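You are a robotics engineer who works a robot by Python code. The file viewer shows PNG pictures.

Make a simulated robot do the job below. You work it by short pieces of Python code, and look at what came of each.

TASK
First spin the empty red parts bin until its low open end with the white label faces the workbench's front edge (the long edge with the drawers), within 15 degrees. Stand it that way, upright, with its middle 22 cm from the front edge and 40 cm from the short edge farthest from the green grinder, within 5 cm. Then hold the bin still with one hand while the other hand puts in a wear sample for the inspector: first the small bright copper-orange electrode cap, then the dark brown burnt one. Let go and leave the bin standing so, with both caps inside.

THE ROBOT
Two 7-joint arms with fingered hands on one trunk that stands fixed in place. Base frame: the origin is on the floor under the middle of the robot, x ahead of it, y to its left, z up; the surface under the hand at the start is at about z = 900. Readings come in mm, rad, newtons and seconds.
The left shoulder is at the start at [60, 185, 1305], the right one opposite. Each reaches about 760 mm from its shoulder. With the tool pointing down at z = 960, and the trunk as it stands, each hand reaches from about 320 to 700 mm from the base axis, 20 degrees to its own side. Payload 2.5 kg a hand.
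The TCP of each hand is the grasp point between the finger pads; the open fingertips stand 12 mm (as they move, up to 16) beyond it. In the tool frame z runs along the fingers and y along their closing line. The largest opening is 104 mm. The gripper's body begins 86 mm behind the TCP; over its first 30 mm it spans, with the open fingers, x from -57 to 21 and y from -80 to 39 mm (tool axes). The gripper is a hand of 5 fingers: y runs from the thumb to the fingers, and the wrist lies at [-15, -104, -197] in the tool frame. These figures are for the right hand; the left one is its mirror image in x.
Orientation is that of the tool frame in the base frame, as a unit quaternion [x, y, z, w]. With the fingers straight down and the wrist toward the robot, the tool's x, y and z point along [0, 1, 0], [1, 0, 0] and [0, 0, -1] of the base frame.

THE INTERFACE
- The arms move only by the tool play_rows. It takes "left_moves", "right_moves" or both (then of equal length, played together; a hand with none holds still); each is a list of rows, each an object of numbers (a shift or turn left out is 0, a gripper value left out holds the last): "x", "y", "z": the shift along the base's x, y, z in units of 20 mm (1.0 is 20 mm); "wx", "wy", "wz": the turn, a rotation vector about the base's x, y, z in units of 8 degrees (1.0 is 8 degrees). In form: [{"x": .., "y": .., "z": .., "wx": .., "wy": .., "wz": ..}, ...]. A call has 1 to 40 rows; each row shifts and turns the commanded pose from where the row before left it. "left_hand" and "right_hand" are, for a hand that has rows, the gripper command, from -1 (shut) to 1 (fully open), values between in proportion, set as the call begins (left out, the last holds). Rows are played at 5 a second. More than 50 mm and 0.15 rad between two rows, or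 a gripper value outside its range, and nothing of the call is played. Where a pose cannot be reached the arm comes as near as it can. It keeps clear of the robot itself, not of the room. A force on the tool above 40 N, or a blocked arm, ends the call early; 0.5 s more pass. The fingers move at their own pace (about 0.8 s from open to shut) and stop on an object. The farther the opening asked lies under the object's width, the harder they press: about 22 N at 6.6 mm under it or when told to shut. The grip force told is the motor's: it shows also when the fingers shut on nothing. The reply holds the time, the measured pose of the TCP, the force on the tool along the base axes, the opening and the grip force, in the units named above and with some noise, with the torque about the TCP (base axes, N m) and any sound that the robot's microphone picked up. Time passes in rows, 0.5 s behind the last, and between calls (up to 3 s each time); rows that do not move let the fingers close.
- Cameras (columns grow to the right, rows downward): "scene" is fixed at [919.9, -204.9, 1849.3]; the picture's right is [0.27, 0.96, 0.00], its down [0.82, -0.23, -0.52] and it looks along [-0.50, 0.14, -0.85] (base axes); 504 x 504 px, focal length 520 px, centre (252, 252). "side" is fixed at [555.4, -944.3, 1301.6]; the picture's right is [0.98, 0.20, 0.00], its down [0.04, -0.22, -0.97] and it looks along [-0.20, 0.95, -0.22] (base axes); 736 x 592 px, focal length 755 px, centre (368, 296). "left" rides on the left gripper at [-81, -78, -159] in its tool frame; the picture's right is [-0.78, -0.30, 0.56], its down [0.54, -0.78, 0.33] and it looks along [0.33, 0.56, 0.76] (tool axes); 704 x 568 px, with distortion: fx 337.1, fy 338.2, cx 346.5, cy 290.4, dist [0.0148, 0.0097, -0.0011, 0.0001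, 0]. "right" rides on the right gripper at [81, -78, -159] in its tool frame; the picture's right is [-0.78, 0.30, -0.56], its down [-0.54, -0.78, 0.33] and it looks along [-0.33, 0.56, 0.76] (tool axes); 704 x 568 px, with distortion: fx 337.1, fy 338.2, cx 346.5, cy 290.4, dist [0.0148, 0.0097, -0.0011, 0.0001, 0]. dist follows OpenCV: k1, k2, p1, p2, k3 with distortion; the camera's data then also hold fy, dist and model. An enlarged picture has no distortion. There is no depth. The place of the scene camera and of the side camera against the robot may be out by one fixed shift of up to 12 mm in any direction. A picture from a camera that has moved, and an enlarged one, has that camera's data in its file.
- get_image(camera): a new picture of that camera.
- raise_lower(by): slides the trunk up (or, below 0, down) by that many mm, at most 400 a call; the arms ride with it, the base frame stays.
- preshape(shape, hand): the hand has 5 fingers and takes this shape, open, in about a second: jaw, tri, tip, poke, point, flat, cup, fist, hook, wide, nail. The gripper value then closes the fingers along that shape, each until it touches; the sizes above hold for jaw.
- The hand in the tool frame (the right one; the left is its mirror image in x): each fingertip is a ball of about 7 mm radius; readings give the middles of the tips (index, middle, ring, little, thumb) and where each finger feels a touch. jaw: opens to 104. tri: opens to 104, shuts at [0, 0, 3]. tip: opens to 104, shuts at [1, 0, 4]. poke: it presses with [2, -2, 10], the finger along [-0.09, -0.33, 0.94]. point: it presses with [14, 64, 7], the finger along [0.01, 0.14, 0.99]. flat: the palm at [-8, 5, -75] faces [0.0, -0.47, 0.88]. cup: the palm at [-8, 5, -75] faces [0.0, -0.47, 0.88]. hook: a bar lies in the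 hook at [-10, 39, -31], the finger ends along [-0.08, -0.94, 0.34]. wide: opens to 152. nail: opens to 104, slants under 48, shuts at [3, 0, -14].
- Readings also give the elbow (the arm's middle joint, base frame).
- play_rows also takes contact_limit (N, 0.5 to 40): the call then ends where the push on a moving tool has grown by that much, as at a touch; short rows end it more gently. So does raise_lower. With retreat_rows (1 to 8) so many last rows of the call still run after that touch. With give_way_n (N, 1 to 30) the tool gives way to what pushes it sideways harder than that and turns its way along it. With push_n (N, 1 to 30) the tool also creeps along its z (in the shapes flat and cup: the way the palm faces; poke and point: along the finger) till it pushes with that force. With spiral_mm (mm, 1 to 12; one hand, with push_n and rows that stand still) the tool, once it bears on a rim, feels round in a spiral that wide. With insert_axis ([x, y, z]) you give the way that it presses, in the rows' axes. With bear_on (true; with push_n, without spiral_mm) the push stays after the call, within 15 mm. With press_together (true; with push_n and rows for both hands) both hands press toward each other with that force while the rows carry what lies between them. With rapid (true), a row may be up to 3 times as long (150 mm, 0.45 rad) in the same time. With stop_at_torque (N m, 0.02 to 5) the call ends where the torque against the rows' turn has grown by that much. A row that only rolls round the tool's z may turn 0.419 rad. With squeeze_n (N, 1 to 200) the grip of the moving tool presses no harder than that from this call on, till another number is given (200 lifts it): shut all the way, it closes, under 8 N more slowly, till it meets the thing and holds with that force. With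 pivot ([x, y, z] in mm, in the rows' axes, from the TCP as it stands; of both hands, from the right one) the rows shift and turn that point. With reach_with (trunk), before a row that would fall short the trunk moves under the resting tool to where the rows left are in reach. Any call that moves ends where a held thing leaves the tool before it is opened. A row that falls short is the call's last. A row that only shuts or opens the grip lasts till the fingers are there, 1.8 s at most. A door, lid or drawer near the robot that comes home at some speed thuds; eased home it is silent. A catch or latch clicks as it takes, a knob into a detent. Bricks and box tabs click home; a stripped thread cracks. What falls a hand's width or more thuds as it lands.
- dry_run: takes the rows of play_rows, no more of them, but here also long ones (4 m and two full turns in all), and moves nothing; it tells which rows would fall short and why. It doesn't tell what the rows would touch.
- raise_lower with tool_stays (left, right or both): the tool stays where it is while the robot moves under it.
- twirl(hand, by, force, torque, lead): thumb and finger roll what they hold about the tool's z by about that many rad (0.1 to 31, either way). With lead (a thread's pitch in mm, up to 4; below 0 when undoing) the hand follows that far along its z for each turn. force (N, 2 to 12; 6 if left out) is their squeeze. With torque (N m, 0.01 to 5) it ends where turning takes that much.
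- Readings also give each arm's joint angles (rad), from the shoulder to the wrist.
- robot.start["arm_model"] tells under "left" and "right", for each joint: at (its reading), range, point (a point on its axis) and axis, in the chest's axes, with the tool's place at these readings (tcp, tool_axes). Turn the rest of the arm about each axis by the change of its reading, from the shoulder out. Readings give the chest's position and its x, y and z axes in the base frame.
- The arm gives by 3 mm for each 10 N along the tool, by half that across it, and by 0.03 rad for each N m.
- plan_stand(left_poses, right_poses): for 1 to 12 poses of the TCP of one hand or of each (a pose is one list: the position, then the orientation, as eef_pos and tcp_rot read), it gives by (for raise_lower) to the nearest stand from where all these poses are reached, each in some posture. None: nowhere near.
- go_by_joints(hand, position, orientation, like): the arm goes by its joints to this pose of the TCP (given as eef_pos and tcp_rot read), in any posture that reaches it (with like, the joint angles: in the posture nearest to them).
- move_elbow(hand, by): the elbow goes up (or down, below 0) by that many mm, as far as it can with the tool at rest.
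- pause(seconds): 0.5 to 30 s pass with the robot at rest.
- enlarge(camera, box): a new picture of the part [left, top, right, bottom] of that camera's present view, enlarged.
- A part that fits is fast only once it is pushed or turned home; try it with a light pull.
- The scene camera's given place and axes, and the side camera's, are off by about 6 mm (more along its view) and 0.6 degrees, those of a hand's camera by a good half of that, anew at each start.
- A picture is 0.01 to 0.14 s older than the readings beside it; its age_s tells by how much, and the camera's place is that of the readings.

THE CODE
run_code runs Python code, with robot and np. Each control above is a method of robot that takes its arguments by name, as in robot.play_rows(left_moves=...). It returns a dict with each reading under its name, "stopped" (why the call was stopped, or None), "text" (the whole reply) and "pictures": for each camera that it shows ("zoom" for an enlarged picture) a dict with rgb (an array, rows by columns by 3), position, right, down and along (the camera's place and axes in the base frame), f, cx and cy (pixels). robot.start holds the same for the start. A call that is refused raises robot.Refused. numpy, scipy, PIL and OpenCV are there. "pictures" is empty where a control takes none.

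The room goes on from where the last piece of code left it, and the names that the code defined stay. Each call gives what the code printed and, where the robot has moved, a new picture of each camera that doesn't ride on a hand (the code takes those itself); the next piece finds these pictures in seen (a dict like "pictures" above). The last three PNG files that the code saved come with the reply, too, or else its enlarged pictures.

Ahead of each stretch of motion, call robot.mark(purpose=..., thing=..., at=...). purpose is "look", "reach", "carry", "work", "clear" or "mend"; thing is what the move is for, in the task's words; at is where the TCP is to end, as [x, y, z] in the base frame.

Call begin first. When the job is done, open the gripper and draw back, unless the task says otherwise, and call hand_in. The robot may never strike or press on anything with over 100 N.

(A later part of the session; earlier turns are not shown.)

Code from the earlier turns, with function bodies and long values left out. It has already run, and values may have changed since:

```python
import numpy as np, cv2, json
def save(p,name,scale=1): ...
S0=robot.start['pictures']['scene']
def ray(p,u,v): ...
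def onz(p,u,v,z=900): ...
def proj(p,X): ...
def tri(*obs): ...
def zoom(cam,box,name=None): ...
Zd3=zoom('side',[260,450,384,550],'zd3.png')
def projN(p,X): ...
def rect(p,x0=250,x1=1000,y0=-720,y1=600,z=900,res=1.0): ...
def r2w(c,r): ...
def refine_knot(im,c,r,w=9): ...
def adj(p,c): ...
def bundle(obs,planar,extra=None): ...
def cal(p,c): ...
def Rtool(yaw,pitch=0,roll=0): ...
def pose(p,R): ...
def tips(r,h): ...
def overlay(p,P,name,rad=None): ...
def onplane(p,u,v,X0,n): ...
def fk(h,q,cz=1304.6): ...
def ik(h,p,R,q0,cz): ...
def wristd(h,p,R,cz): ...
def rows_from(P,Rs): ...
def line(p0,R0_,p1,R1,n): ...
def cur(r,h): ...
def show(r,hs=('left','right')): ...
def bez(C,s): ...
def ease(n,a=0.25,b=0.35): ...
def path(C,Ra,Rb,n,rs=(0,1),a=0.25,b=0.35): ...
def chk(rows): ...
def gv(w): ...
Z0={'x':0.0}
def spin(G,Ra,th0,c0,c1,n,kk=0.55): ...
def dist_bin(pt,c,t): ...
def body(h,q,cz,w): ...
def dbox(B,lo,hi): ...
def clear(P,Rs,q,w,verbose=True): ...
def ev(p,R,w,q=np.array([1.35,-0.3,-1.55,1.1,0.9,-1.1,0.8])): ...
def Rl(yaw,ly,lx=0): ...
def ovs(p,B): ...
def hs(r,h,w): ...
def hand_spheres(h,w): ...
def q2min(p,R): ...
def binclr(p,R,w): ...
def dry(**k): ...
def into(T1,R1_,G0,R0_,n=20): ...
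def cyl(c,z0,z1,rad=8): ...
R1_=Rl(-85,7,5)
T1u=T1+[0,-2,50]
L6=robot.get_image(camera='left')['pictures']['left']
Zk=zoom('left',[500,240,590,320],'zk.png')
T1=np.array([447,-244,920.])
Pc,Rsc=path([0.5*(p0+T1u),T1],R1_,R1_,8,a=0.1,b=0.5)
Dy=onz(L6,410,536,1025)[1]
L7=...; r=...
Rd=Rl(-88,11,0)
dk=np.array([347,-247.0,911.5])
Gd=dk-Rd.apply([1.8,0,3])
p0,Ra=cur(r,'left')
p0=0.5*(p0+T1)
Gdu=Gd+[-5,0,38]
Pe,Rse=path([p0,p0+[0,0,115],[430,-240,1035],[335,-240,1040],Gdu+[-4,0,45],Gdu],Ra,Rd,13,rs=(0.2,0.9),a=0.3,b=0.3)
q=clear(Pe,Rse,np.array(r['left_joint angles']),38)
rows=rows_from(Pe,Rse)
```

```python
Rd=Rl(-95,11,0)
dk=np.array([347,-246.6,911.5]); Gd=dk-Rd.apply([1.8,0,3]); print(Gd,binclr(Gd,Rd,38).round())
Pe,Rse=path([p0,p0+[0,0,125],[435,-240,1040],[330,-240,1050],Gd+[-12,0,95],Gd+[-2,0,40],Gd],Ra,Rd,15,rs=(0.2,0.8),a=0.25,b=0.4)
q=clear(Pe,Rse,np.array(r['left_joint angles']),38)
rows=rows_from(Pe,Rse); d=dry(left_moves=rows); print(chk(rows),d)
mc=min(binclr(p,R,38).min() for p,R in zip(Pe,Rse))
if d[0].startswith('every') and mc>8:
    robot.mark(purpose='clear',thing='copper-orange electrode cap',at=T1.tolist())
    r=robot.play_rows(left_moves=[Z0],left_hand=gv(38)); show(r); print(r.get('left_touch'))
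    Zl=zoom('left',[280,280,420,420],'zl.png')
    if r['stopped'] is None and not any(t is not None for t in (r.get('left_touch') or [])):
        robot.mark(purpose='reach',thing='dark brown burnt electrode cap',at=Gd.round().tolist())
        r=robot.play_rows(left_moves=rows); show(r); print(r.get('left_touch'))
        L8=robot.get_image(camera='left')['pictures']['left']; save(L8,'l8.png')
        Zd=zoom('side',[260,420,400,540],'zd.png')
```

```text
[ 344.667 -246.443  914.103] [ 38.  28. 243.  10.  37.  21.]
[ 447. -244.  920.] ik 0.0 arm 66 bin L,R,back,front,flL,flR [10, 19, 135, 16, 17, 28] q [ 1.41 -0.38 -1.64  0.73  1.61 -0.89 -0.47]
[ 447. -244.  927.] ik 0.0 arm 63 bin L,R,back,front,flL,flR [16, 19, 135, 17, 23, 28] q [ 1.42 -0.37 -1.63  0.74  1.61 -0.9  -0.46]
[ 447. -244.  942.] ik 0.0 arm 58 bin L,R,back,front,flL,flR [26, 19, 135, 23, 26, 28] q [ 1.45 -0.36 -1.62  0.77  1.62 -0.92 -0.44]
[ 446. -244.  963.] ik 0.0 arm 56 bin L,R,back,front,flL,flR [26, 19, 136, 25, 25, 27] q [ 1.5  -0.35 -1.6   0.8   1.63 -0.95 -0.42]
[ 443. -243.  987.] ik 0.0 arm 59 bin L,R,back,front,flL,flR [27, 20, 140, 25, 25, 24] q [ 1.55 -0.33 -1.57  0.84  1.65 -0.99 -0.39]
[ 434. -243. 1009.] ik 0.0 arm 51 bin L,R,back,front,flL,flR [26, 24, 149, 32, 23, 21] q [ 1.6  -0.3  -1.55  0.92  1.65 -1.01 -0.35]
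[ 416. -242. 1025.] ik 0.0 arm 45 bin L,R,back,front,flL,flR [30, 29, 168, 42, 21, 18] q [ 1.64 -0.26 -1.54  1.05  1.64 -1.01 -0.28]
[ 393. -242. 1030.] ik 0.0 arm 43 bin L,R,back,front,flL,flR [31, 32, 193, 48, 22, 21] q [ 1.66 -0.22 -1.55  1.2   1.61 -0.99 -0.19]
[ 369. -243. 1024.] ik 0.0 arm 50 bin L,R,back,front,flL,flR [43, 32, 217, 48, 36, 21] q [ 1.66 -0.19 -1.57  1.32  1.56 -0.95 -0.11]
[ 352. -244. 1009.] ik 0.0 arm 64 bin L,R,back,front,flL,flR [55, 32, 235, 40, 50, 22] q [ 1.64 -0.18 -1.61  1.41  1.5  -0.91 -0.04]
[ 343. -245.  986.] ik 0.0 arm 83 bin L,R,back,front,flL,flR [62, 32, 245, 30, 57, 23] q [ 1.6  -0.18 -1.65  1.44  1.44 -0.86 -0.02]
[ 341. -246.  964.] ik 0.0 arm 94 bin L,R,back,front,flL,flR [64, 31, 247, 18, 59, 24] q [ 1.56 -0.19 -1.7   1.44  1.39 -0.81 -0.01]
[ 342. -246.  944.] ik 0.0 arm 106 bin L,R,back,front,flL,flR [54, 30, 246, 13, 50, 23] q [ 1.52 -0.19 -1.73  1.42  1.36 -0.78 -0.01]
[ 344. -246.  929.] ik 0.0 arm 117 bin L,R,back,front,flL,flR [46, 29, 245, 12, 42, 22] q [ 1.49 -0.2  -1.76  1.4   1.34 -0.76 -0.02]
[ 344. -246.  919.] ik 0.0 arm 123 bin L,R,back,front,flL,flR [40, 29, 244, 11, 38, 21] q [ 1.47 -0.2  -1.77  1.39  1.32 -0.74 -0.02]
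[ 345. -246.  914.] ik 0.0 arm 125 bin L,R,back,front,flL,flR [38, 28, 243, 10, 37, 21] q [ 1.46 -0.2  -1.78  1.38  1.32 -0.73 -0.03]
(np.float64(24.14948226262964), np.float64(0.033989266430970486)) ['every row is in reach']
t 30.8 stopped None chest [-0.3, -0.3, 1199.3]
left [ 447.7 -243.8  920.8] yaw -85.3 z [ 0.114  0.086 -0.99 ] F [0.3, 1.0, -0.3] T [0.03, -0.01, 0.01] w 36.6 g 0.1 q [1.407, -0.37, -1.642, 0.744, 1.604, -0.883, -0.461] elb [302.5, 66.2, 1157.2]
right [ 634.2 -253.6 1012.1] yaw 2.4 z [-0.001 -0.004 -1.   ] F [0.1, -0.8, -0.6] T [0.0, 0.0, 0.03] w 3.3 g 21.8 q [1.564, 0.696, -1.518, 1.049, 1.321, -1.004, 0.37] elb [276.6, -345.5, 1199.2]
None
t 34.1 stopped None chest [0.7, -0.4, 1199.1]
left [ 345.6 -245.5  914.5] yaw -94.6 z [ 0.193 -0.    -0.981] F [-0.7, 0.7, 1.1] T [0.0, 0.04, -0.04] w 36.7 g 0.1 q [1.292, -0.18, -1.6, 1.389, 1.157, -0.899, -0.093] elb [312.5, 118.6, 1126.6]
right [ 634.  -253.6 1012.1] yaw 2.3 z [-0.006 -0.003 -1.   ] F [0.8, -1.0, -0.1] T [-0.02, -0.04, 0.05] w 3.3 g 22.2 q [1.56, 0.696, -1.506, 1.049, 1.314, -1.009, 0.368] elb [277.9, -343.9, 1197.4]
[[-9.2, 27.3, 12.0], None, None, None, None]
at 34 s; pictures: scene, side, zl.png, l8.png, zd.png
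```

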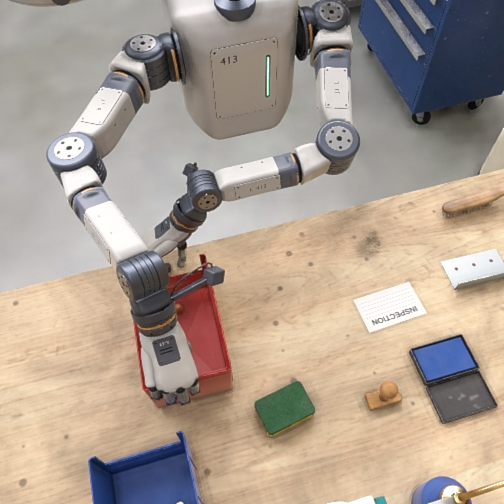

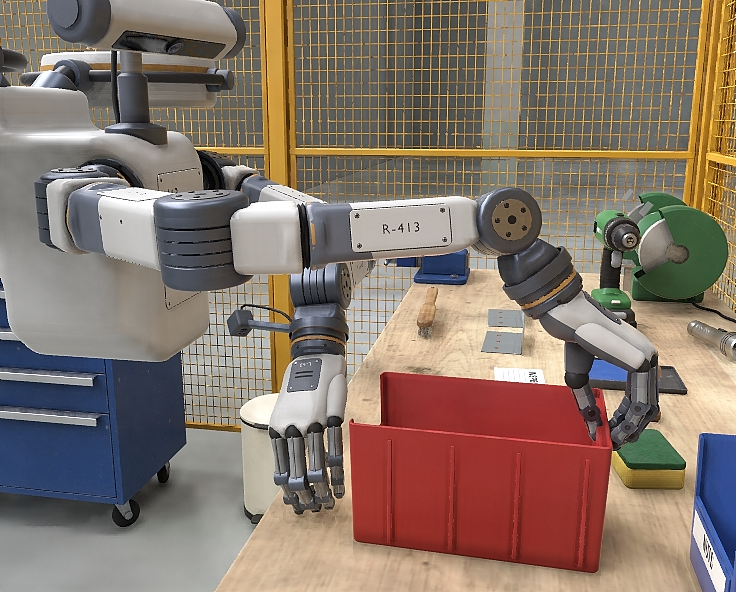

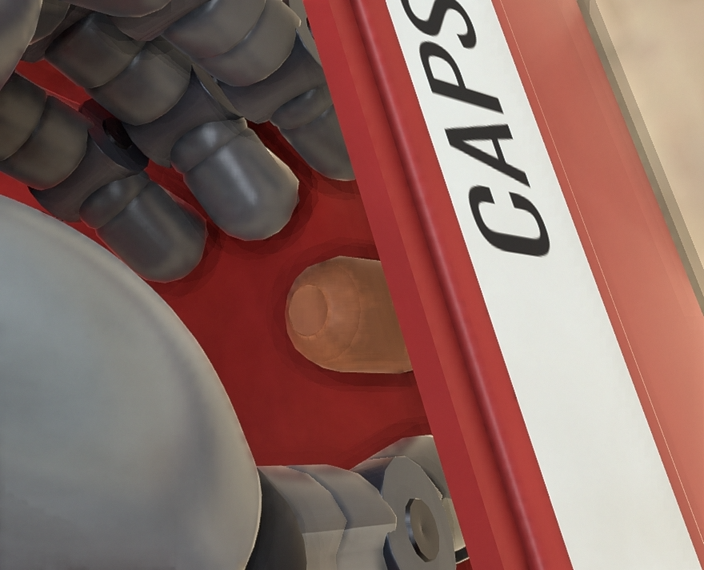

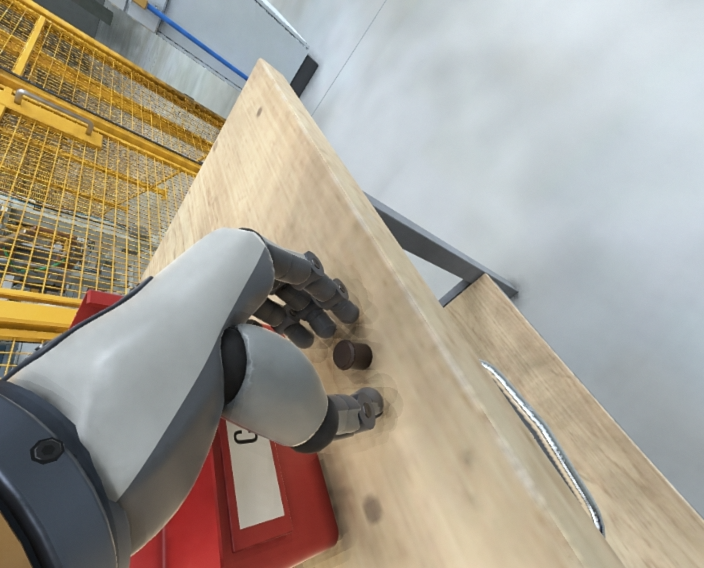

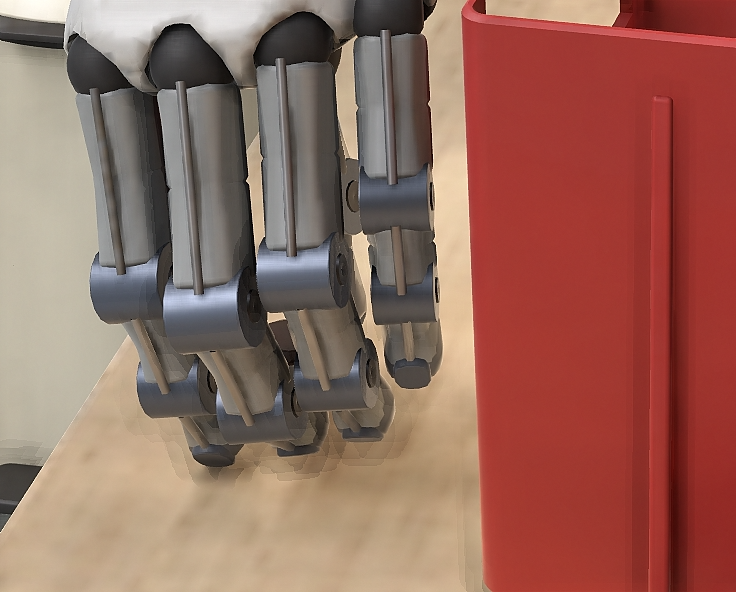

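```python
c=onz(L8,344,354,919); p0,Ra=cur(r,'left'); print(c, Ra.inv().apply(np.r_[c[:2],911.5]-p0))
r=robot.play_rows(left_moves=[{'z':0.05},Z0,Z0,Z0,Z0],left_hand=-1,squeeze_n=10); show(r); print(r['left_fingertips'],r.get('left_touch'))
Zl=zoom('left',[280,280,420,420],'zl.png'); Zs=zoom('scene',[140,260,240,360],'zs.png')
```

```text
[ 345.056 -244.595  919.   ] [-1.185 -0.81   2.838]
t 35.6 stopped None chest [0.8, -0.4, 1199.0]
left [ 345.6 -245.5  914.5] yaw -94.6 z [ 0.193  0.002 -0.981] F [0.0, 0.0, 0.5] T [0.01, -0.02, 0.0] w 9.0 g 8.3 q [1.293, -0.18, -1.6, 1.388, 1.157, -0.901, -0.091] elb [311.2, 119.9, 1126.1]
right [ 634.  -253.6 1012. ] yaw 2.3 z [-0.004 -0.001 -1.   ] F [0.0, 0.2, 0.3] T [0.01, 0.0, 0.07] w 3.3 g 22.5 q [1.56, 0.696, -1.506, 1.049, 1.314, -1.009, 0.368] elb [277.9, -343.9, 1197.4]
[[-5.3, 9.5, 4.5], [11.1, 11.8, 4.0], [28.3, 4.8, 1.0], [43.7, 7.3, -12.7], [0.0, -14.5, 3.2]] [[-2.8, 6.3, 5.0], [8.7, 7.1, 3.1], None, None, [0.7, -7.6, 3.2]]
at 36 s; pictures: scene, side, zl.png, zs.png
```

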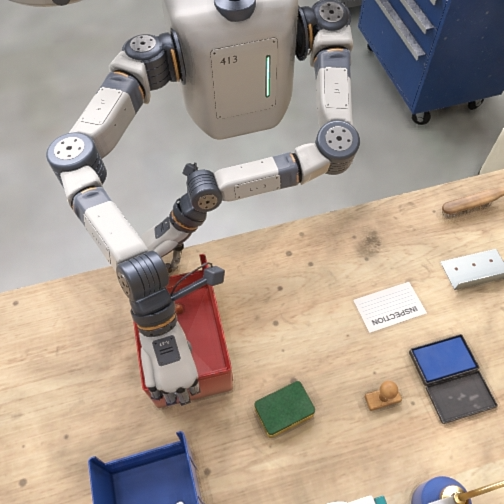

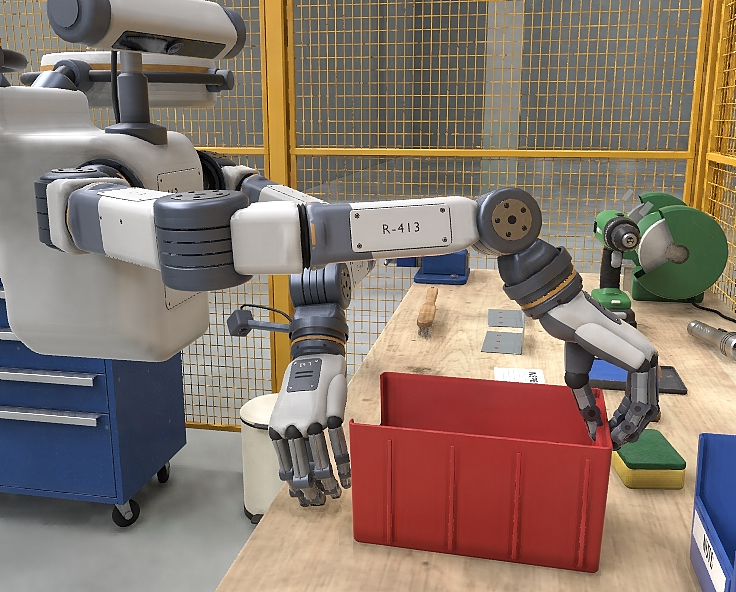

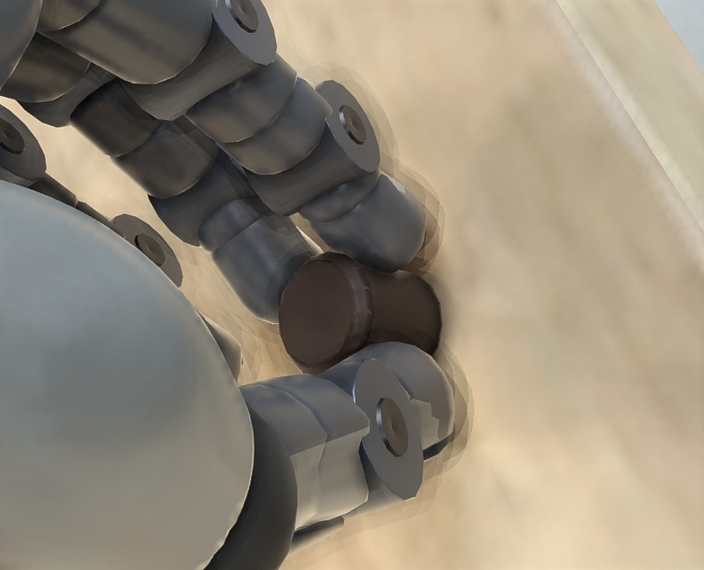

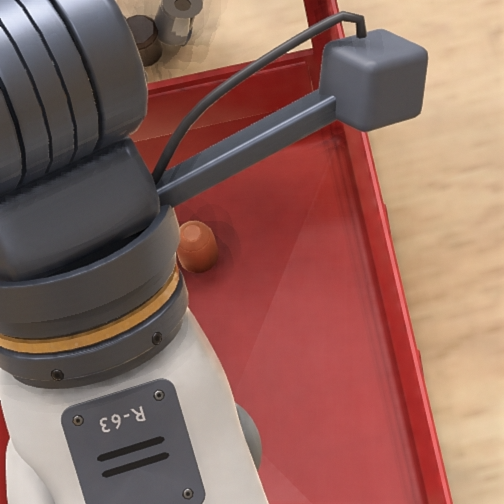

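```python
cp=onz(cal(Zs,'s'),197,246,915); print('copper',cp)
G0,Ra=cur(r,'left')
for T2,R2_ in (([479,-233,919.5],Rl(-82,11,4)),([479,-230,919.5],Rl(-82,11,5)),([478,-228,919.5],Rl(-84,11,6))):
    T2=np.array(T2,float); T2u=T2+[-3,-2,28]
    Pf,Rsf=path([G0,G0+[-4,0,40],G0+[-12,0,115],[370,-242,1045],[455,-240,1035],T2u+[-4,-2,50],T2u],Ra,R2_,14,rs=(0.2,0.85),a=0.3,b=0.35)
    Pg,Rsg=path([T2u,T2],R2_,R2_,5,a=0.1,b=0.5)
    S=hand_spheres('left',14); B=np.c_[T2+R2_.apply(S[:,:3]),S[:,3]]
    dc=min((np.linalg.norm(B[:,:3]-[449,-243,z],axis=1)-B[:,3]-8).min() for z in (910,918))
    print(T2,binclr(T2,R2_,34).round(),round(dc),round(q2min(T2,R2_),2),dry(left_moves=rows_from(Pf,Rsf)+rows_from(Pg,Rsg)))
q=clear(Pf,Rsf,np.array(r['left_joint angles']),14);q=clear(Pg,Rsg,q,14)
```

```text
copper [ 450.952 -242.761  915.   ]
[ 479.  -233.   919.5] [  6.  32. 104.  39.  27.  57.] 12 -0.41 ['every row is in reach']
[ 479.  -230.   919.5] [  7.  34. 104.  39.  28.  58.] 11 -0.41 ['every row is in reach']
[ 478.  -228.   919.5] [  8.  36. 106.  39.  29.  57.] 10 -0.43 ['every row is in reach']
[ 346. -246.  914.] ik 0.0 arm 125 bin L,R,back,front,flL,flR [38, 32, 241, 8, 36, 23] q [ 1.29 -0.18 -1.6   1.38  1.16 -0.9  -0.1 ]
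[ 345. -245.  920.] ik 0.0 arm 123 bin L,R,back,front,flL,flR [41, 33, 242, 9, 38, 24] q [ 1.3  -0.18 -1.59  1.39  1.17 -0.91 -0.09]
[ 344. -245.  934.] ik 0.0 arm 113 bin L,R,back,front,flL,flR [48, 34, 243, 10, 43, 25] q [ 1.33 -0.18 -1.57  1.41  1.18 -0.94 -0.08]
[ 343. -245.  953.] ik 0.0 arm 101 bin L,R,back,front,flL,flR [58, 34, 244, 11, 54, 25] q [ 1.36 -0.18 -1.54  1.43  1.21 -0.97 -0.07]
[ 346. -245.  976.] ik 0.0 arm 89 bin L,R,back,front,flL,flR [65, 33, 241, 22, 59, 23] q [ 1.41 -0.18 -1.5   1.44  1.25 -1.01 -0.07]
[ 354. -244.  998.] ik 0.0 arm 73 bin L,R,back,front,flL,flR [58, 36, 233, 30, 52, 27] q [ 1.46 -0.19 -1.46  1.41  1.29 -1.06 -0.07]
[ 370. -243. 1015.] ik 0.0 arm 57 bin L,R,back,front,flL,flR [47, 40, 216, 39, 40, 29] q [ 1.49 -0.2  -1.43  1.34  1.32 -1.09 -0.11]
[ 393. -241. 1023.] ik 0.0 arm 49 bin L,R,back,front,flL,flR [38, 42, 194, 41, 30, 31] q [ 1.51 -0.22 -1.4   1.25  1.36 -1.11 -0.16]
[ 416. -239. 1022.] ik 0.0 arm 49 bin L,R,back,front,flL,flR [34, 39, 170, 39, 25, 30] q [ 1.52 -0.25 -1.4   1.13  1.37 -1.11 -0.23]
[ 438. -237. 1014.] ik 0.0 arm 54 bin L,R,back,front,flL,flR [30, 36, 147, 38, 28, 32] q [ 1.51 -0.28 -1.4   1.02  1.38 -1.1  -0.29]
[ 456. -235.  999.] ik 0.0 arm 59 bin L,R,back,front,flL,flR [26, 34, 128, 42, 33, 42] q [ 1.49 -0.3  -1.41  0.91  1.38 -1.08 -0.36]
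[ 468. -232.  981.] ik 0.0 arm 53 bin L,R,back,front,flL,flR [18, 36, 117, 49, 35, 50] q [ 1.45 -0.32 -1.42  0.83  1.38 -1.04 -0.41]
[ 473. -231.  964.] ik 0.0 arm 48 bin L,R,back,front,flL,flR [16, 38, 112, 51, 34, 53] q [ 1.42 -0.33 -1.43  0.79  1.38 -1.02 -0.44]
[ 475. -230.  953.] ik 0.0 arm 49 bin L,R,back,front,flL,flR [15, 38, 110, 48, 35, 53] q [ 1.4  -0.34 -1.44  0.77  1.37 -0.99 -0.46]
[ 475. -230.  948.] ik 0.0 arm 49 bin L,R,back,front,flL,flR [15, 39, 110, 46, 34, 54] q [ 1.39 -0.34 -1.44  0.76  1.37 -0.99 -0.47]
[ 475. -230.  948.] ik 0.0 arm 49 bin L,R,back,front,flL,flR [15, 39, 110, 46, 34, 54] q [ 1.39 -0.34 -1.44  0.76  1.37 -0.99 -0.47]
[ 476. -230.  942.] ik 0.0 arm 50 bin L,R,back,front,flL,flR [15, 39, 109, 44, 34, 55] q [ 1.37 -0.34 -1.45  0.75  1.37 -0.98 -0.48]
[ 476. -229.  935.] ik 0.0 arm 52 bin L,R,back,front,flL,flR [14, 40, 108, 43, 34, 56] q [ 1.36 -0.34 -1.45  0.74  1.37 -0.96 -0.49]
[ 477. -229.  928.] ik 0.0 arm 54 bin L,R,back,front,flL,flR [13, 40, 107, 42, 31, 56] q [ 1.35 -0.35 -1.46  0.73  1.36 -0.95 -0.5 ]
[ 478. -228.  922.] ik 0.0 arm 56 bin L,R,back,front,flL,flR [9, 40, 107, 40, 30, 57] q [ 1.33 -0.35 -1.46  0.71  1.36 -0.94 -0.51]
[ 478. -228.  920.] ik 0.0 arm 57 bin L,R,back,front,flL,flR [8, 41, 107, 39, 29, 57] q [ 1.33 -0.35 -1.46  0.71  1.36 -0.94 -0.52]
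at 36 s; pictures: scene, side
```

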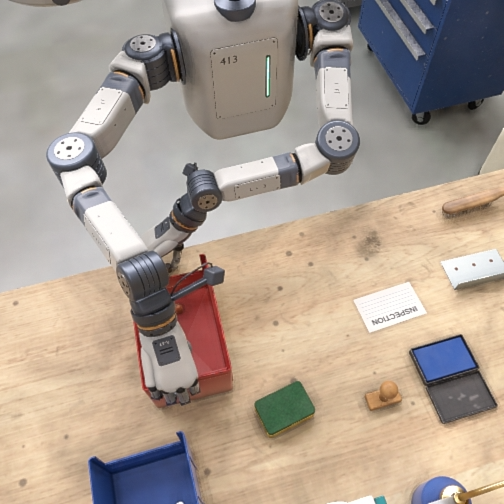

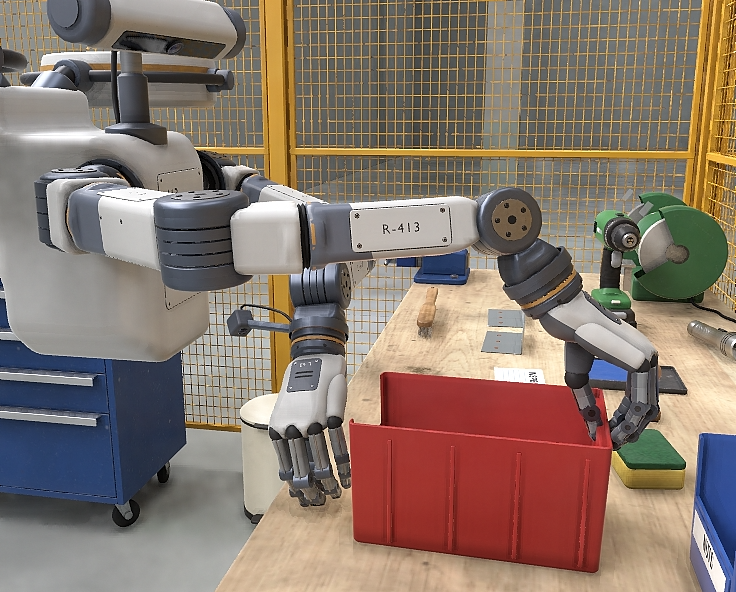

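```python
T2=np.array([478.5,-233,920.]); R2_=Rl(-83,11,5); T2u=T2+[-2,-2,25]
Pf,Rsf=path([G0,G0+[-5,0,40],G0+[-14,0,115],[370,-242,1045],[455,-240,1035],T2u+[-4,-2,50],T2u],Ra,R2_,14,rs=(0.2,0.85),a=0.3,b=0.35)
Pg,Rsg=path([T2u,T2],R2_,R2_,5,a=0.1,b=0.5)
d=dry(left_moves=rows_from(Pf,Rsf)+rows_from(Pg,Rsg)); print(d,binclr(T2,R2_,34).round())
if d[0].startswith('every'):
    robot.mark(purpose='carry',thing='dark brown burnt electrode cap',at=T2.tolist())
    r=robot.play_rows(left_moves=rows_from(Pf,Rsf)); show(r); print(r.get('left_touch'))
    L9=robot.get_image(camera='left')['pictures']['left']; save(L9,'l9.png')
    if r['stopped'] is None and r['left_width']>5:
        p0,_=cur(r,'left'); Pg,Rsg=path([p0,T2],R2_,R2_,5,a=0.1,b=0.5)
        r=robot.play_rows(left_moves=rows_from(Pg,Rsg),contact_limit=3); show(r); print(r.get('left_touch'))
        Zl=zoom('left',[260,260,460,440],'zl.png')
```

```text
['every row is in reach'] [  7.  31. 105.  39.  28.  56.]
t 38.9 stopped None chest [-1.1, -1.3, 1206.9]
left [ 476.2 -233.9  944.1] yaw -83.1 z [ 0.195  0.081 -0.978] F [0.6, 0.9, -1.0] T [0.02, 0.0, -0.02] w 8.1 g 6.8 q [1.4, -0.339, -1.536, 0.761, 1.445, -0.904, -0.445] elb [304.0, 80.0, 1162.9]
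right [ 634.  -253.7 1012. ] yaw 2.3 z [-0.004 -0.001 -1.   ] F [-1.3, -1.1, -1.0] T [0.01, 0.04, 0.08] w 3.3 g 21.7 q [1.557, 0.698, -1.531, 1.049, 1.323, -0.986, 0.375] elb [280.9, -340.4, 1202.2]
[[-2.9, 6.0, 4.1], [8.3, 7.7, 2.7], None, None, [1.9, -8.5, 3.1]]
t 40.2 stopped None chest [-1.1, -1.3, 1206.9]
left [ 477.8 -233.3  920.2] yaw -83.1 z [ 0.195  0.081 -0.978] F [0.2, 0.0, -0.7] T [0.02, -0.01, 0.02] w 7.8 g 7.1 q [1.346, -0.358, -1.543, 0.7, 1.433, -0.867, -0.492] elb [300.4, 74.0, 1152.3]
right [ 634.  -253.7 1012. ] yaw 2.3 z [-0.004 -0.001 -1.   ] F [-1.0, -0.8, 0.1] T [0.01, -0.01, 0.09] w 3.3 g 21.7 q [1.557, 0.698, -1.531, 1.049, 1.323, -0.986, 0.375] elb [280.9, -340.4, 1202.2]
[[-3.4, 5.8, 5.3], [8.2, 7.1, 2.9], None, None, [1.4, -8.3, 3.3]]
at 40 s; pictures: scene, side, l9.png, zl.png
```

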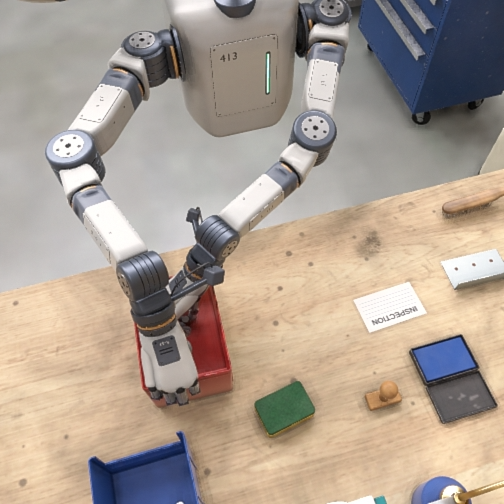

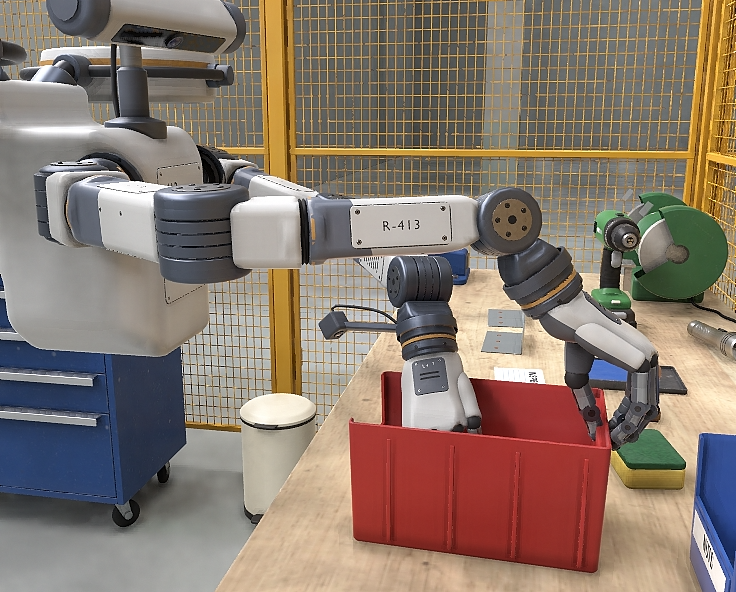

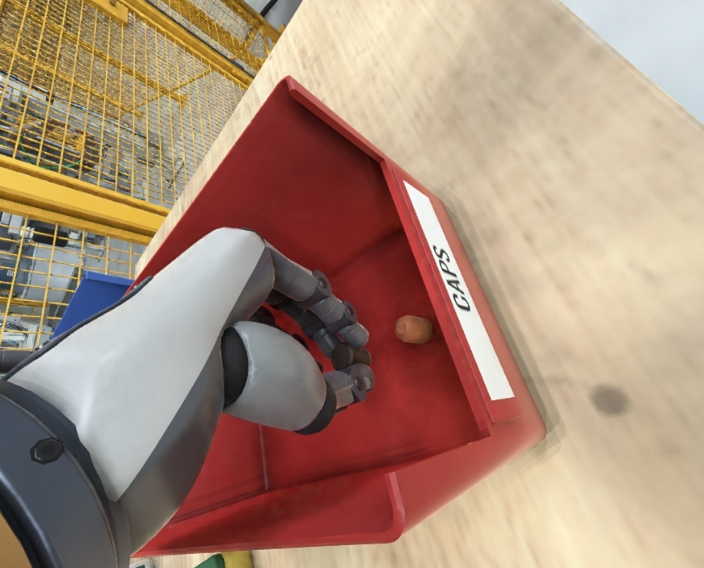

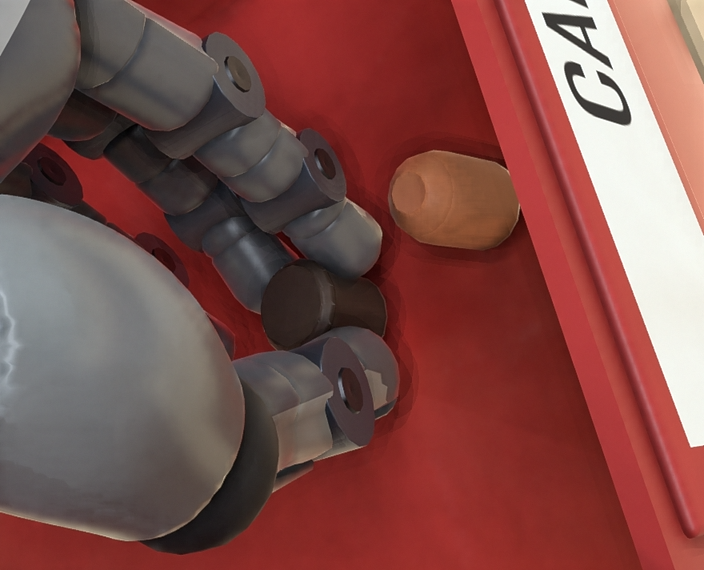

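```python
cz=r['chest position'][2]; BR=body('right',np.array(r['right_joint angles']),cz,4)
p0,Ra=cur(r,'left'); E=np.array([420,-20,1100.]); Re=Rl(-60,8,0)
Ph,Rsh=path([p0,p0+[0,-3,70],[460,-250,1040],[415,-245,1110],[415,-150,1090],E],Ra,Re,14,rs=(0.4,1.0),a=0.35,b=0.3)
q=clear(Ph,Rsh,np.array(r['left_joint angles']),34)
rows=rows_from(Ph,Rsh); d=dry(left_moves=rows); print(chk(rows),d)
mc=[binclr(p,R,34).min() for p,R in zip(Ph,Rsh)]
if d[0].startswith('every') and min(mc[2:])>10:
    robot.mark(purpose='clear',thing='dark brown burnt electrode cap',at=E.tolist())
    r=robot.play_rows(left_moves=[Z0],left_hand=gv(34)); show(r); print(r.get('left_touch'))
    Zl=zoom('left',[260,260,460,440],'zl.png')
    if r['stopped'] is None and r['left_width']>28:
        r=robot.play_rows(left_moves=rows); show(r); print(r.get('right_touch'))
        L10=robot.get_image(camera='left')['pictures']['left']; save(L10,'l10.png')
        Zs=zoom('scene',[100,240,270,420],'zs.png')
```

```text
[ 478. -233.  920.] ik 0.0 arm 61 bin L,R,back,front,flL,flR [7, 31, 105, 38, 27, 55] q [ 1.34 -0.35 -1.55  0.71  1.43 -0.86 -0.48]
[ 478. -234.  928.] ik 0.0 arm 58 bin L,R,back,front,flL,flR [14, 31, 106, 41, 31, 55] q [ 1.36 -0.35 -1.54  0.72  1.43 -0.87 -0.47]
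[ 477. -235.  944.] ik 0.0 arm 52 bin L,R,back,front,flL,flR [17, 30, 106, 45, 36, 53] q [ 1.39 -0.34 -1.53  0.75  1.44 -0.9  -0.45]
[ 474. -237.  968.] ik 0.0 arm 50 bin L,R,back,front,flL,flR [19, 27, 109, 52, 37, 52] q [ 1.44 -0.33 -1.51  0.79  1.45 -0.94 -0.41]
[ 467. -238.  998.] ik 0.0 arm 54 bin L,R,back,front,flL,flR [23, 26, 116, 53, 39, 48] q [ 1.51 -0.32 -1.49  0.85  1.46 -0.99 -0.36]
[ 456. -236. 1029.] ik 0.0 arm 44 bin L,R,back,front,flL,flR [26, 37, 129, 62, 40, 48] q [ 1.57 -0.28 -1.46  0.95  1.47 -1.04 -0.29]
[ 443. -225. 1057.] ik 0.0 arm 24 bin L,R,back,front,flL,flR [31, 59, 149, 79, 38, 58] q [ 1.63 -0.22 -1.44  1.08  1.47 -1.09 -0.21]
[ 431. -202. 1077.] ik 0.0 arm 29 bin L,R,back,front,flL,flR [43, 90, 167, 96, 46, 83] q [ 1.67 -0.11 -1.42  1.27  1.46 -1.12 -0.07]
[ 423. -172. 1088.] ik 0.0 arm 56 bin L,R,back,front,flL,flR [53, 122, 177, 106, 52, 113] q [ 1.68  0.03 -1.41  1.46  1.43 -1.14  0.07]
[ 420. -139. 1094.] ik 0.0 arm 58 bin L,R,back,front,flL,flR [56, 153, 184, 112, 58, 144] q [ 1.68  0.16 -1.4   1.62  1.4  -1.15  0.18]
[ 418. -106. 1096.] ik 0.0 arm 65 bin L,R,back,front,flL,flR [71, 185, 193, 121, 71, 175] q [ 1.68  0.29 -1.39  1.75  1.38 -1.15  0.28]
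[ 418.  -74. 1097.] ik 0.0 arm 84 bin L,R,back,front,flL,flR [93, 216, 205, 137, 93, 206] q [ 1.67  0.41 -1.37  1.86  1.37 -1.16  0.34]
[ 419.  -47. 1098.] ik 0.0 arm 106 bin L,R,back,front,flL,flR [114, 243, 216, 154, 116, 233] q [ 1.66  0.51 -1.36  1.93  1.37 -1.16  0.36]
[ 420.  -28. 1099.] ik 0.0 arm 122 bin L,R,back,front,flL,flR [129, 261, 226, 167, 131, 251] q [ 1.65  0.58 -1.35  1.97  1.38 -1.16  0.36]
[ 420.  -20. 1100.] ik 0.0 arm 129 bin L,R,back,front,flL,flR [136, 269, 231, 173, 138, 259] q [ 1.65  0.61 -1.34  1.98  1.39 -1.16  0.35]
(np.float64(33.291384759700435), np.float64(0.0805804746932119)) ['every row is in reach']
t 41.4 stopped None chest [-1.1, -1.3, 1206.9]
left [ 477.6 -233.5  920.2] yaw -83.1 z [ 0.195  0.081 -0.978] F [0.4, 0.5, -0.4] T [0.0, 0.01, 0.0] w 32.2 g 0.1 q [1.346, -0.36, -1.545, 0.7, 1.433, -0.867, -0.492] elb [299.6, 71.0, 1152.3]
right [ 634.  -253.7 1012. ] yaw 2.3 z [-0.004 -0.001 -1.   ] F [0.3, 0.1, 0.2] T [0.03, 0.01, 0.05] w 3.7 g 21.5 q [1.557, 0.698, -1.531, 1.049, 1.323, -0.986, 0.375] elb [280.9, -340.4, 1202.2]
None
t 44.7 stopped None chest [0.8, -0.8, 1204.3]
left [ 418.5  -21.  1100. ] yaw -60.4 z [ 0.132  0.002 -0.991] F [-0.3, -0.5, 0.8] T [0.01, 0.01, -0.03] w 32.8 g 0.1 q [1.754, 0.616, -1.449, 1.976, 1.454, -1.084, 0.354] elb [288.9, 325.1, 1248.3]
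right [ 634.  -253.6 1012. ] yaw 2.3 z [-0.004 -0.001 -1.   ] F [0.3, -0.2, -0.6] T [-0.01, -0.01, 0.01] w 3.7 g 21.8 q [1.552, 0.696, -1.511, 1.049, 1.312, -0.997, 0.374] elb [280.4, -343.1, 1201.4]
[[7.4, 2.4, 1.6], [-10.2, 2.4, 3.0], [-26.9, -0.1, -0.5], None, [0.2, -0.7, 2.3]]
at 45 s; pictures: scene, side, zl.png, l10.png, zs.png
```

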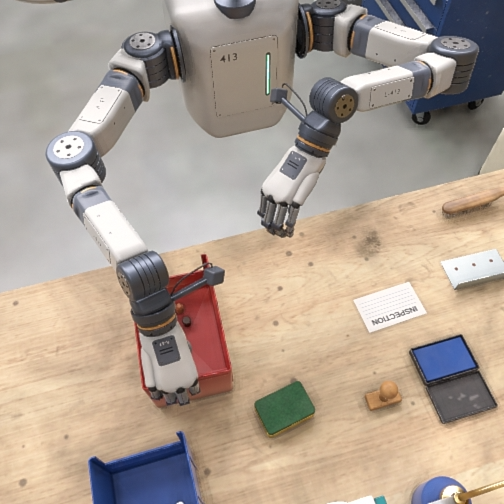

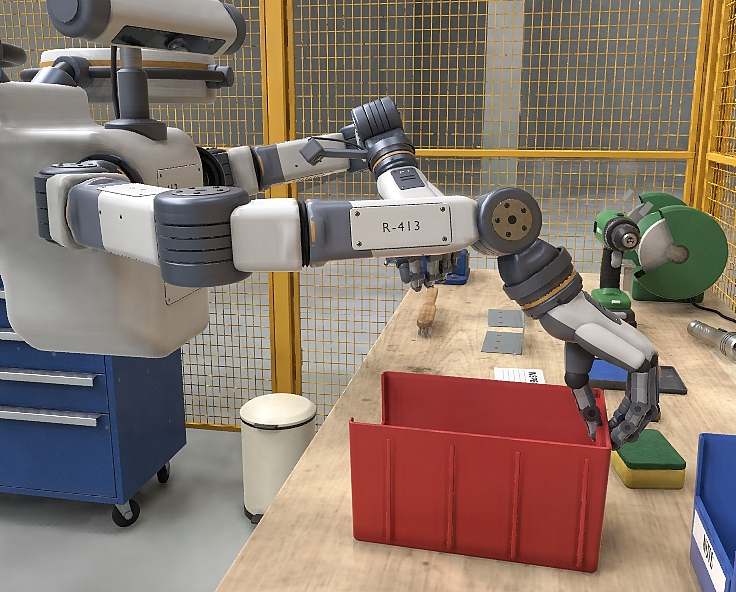

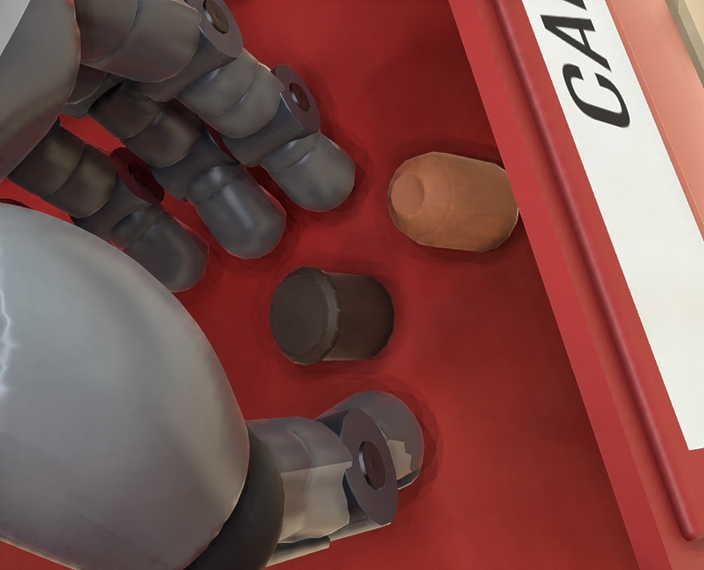

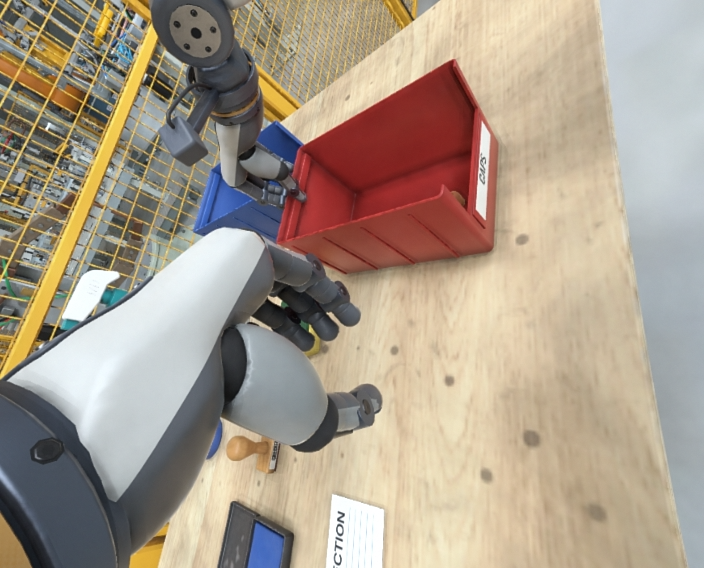

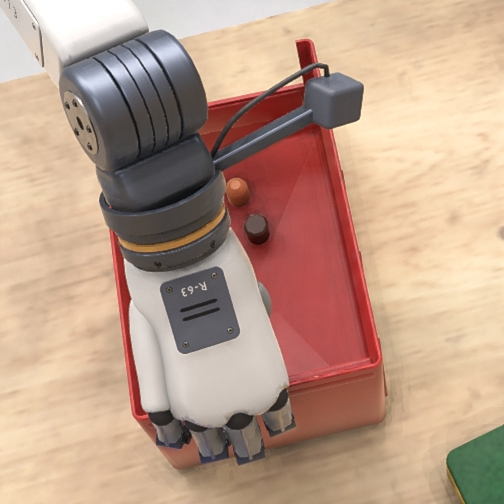

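```python
p0,Ra=cur(r,'right'); E=np.array([520,-440,1130.]); Re=Rtool(0)
Pi,Rsi=path([p0,p0+[0,0,110],[610,-290,1130],E],Ra,Re,12,a=0.35,b=0.35)
rows=rows_from(Pi,Rsi); d=dry(right_moves=rows); print(np.round(Pi),chk(rows),d)
if d[0].startswith('every'):
    robot.mark(purpose='clear',thing='red parts bin',at=E.tolist())
    r=robot.play_rows(right_moves=[Z0],right_hand=gv(56)); show(r,('right',)); print(r.get('right_touch'))
    if r['stopped'] is None and r['right_width']>45:
        r=robot.play_rows(right_moves=rows); show(r)
        L11=robot.get_image(camera='left')['pictures']['left']; save(L11,'l11.png')
        Zs=zoom('scene',[100,240,270,420],'zs.png'); Zd=zoom('side',[290,340,620,592],'zd.png')
```

```text
[[ 634. -254. 1012.]
 [ 634. -254. 1020.]
 [ 633. -254. 1038.]
 [ 631. -258. 1064.]
 [ 624. -269. 1091.]
 [ 611. -289. 1112.]
 [ 596. -315. 1122.]
 [ 579. -342. 1126.]
 [ 563. -369. 1129.]
 [ 547. -396. 1130.]
 [ 533. -418. 1130.]
 [ 524. -433. 1130.]
 [ 520. -440. 1130.]] (np.float64(31.95137267270956), np.float64(0.005378794542629429)) ['every row is in reach']
t 46.1 stopped None chest [0.8, -0.8, 1204.3]
right [ 634.1 -253.5 1012.1] yaw 2.3 z [-0.006 -0.003 -1.   ] F [0.8, 0.0, 0.4] T [0.0, 0.0, -0.02] w 54.6 g 0.0 q [1.552, 0.696, -1.511, 1.051, 1.311, -0.997, 0.375] elb [280.4, -343.1, 1201.4]
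None
t 48.9 stopped None chest [-0.4, -0.2, 1207.8]
left [ 418.7  -20.6 1099.6] yaw -60.4 z [ 0.135 -0.001 -0.991] F [0.3, 0.2, 0.5] T [0.01, -0.01, 0.01] w 32.8 g 0.1 q [1.744, 0.621, -1.456, 1.981, 1.442, -1.073, 0.36] elb [286.7, 323.3, 1249.0]
right [ 520.8 -438.7 1129. ] yaw 0.2 z [-0.001 -0.001 -1.   ] F [0.9, -0.2, -0.6] T [-0.01, -0.03, 0.01] w 54.5 g 0.0 q [1.723, 1.197, -1.319, 1.189, 1.485, -1.311, -0.023] elb [173.0, -427.9, 1230.1]
at 49 s; pictures: scene, side, l11.png, zs.png, zd.png
```

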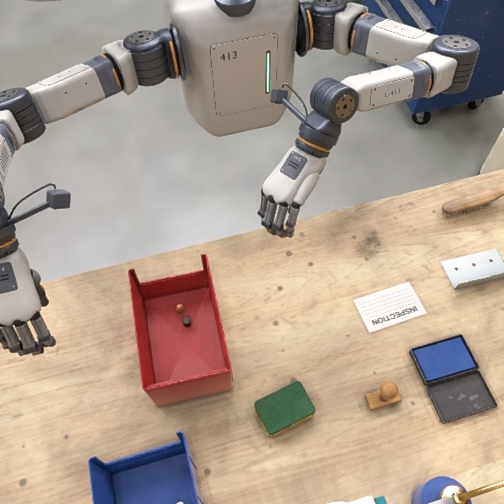

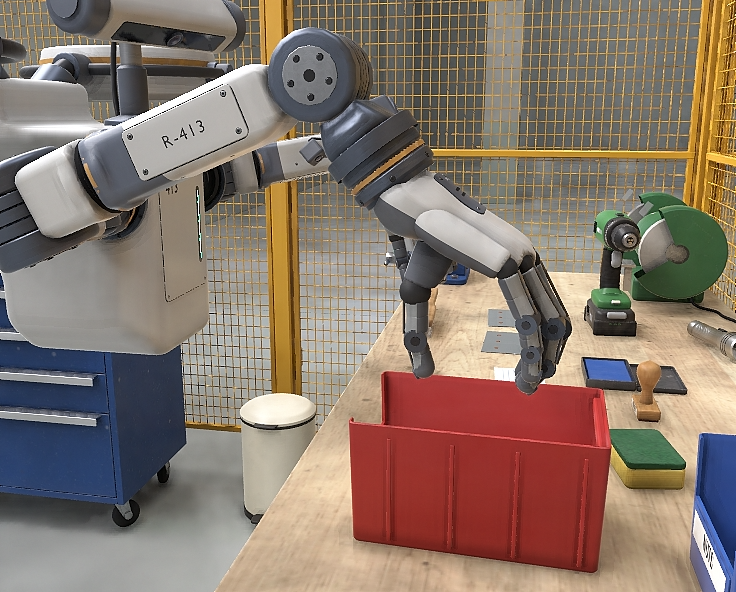

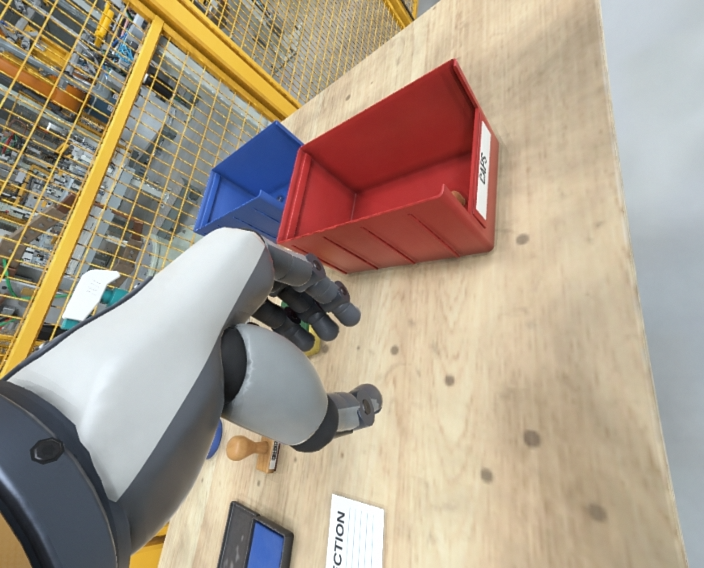

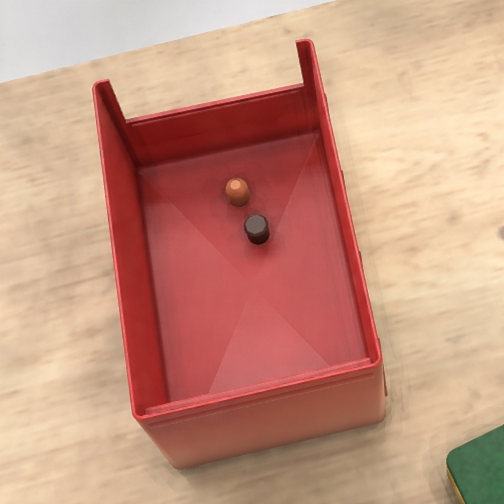

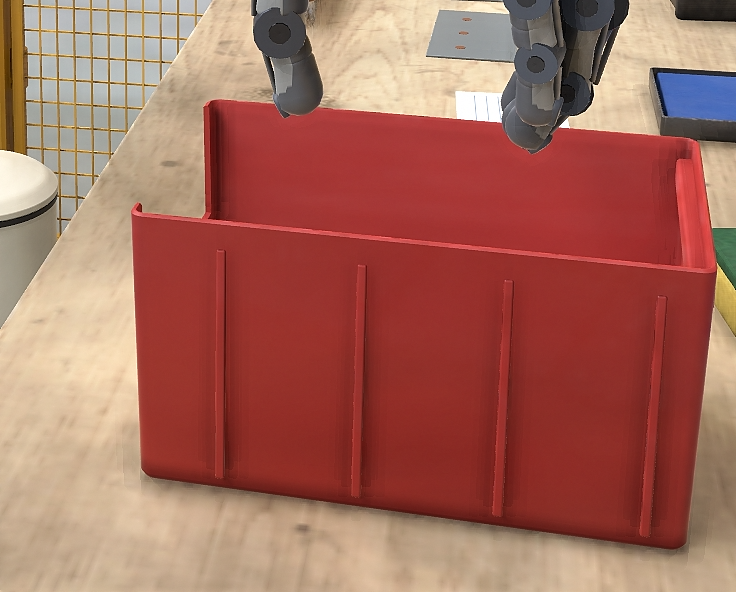

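```python
cs,cd=cal(Zs,'s'),cal(Zd,'d')
A_=tri((cs,381,363),(cd,697,140),(L11,277,243));B_=tri((cs,134,418),(cd,715,271),(L11,299,147));C_=tri((cs,95,83),(cd,133,211),(L11,454,59));D_=tri((cs,313,41),(cd,209,101))
print(A_,B_,C_,D_)
A_,B_,C_,D_=A_[0],B_[0],C_[0],D_[0]
cen=(A_+B_+C_+D_)/4; ax=((A_+B_)-(C_+D_))/2; print('middle',cen,'turn',np.degrees(np.arctan2(ax[1],ax[0])),'from front',cen[0]-299,'from short edge',cen[1]+650)
S9=seen['scene']; d1=np.abs(S9['rgb'].astype(int)-S0['rgb']).max(2); save(np.clip(d1*3,0,255).astype(np.uint8),'diff.png')
```

```text
(array([ 639.7, -178.3, 1023.3]), [0.4, 0.2, 0.3]) (array([ 632.1, -326.4, 1024.7]), [1.0, 0.9, 1.2]) (array([ 401.1, -313.1, 1025.9]), [0.4, 0.3, 0.2]) (array([ 407.8, -165.7, 1023.9]), [1.2, 1.2])
middle [ 520.175 -245.875 1024.45 ] turn -3.2024520150997837 from front 221.17500000000007 from short edge 404.125
at 49 s; pictures: diff.png
```

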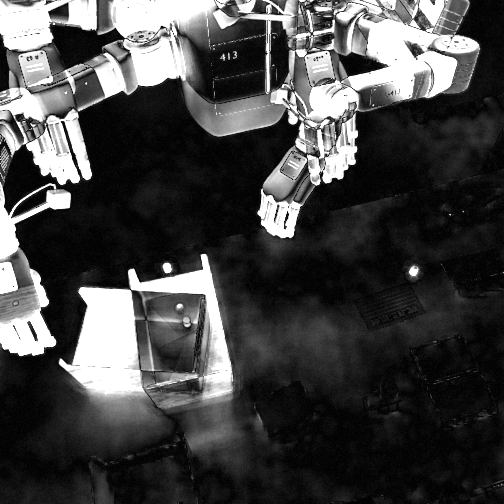

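Request:
hand_in()

```text
Handed in.
```

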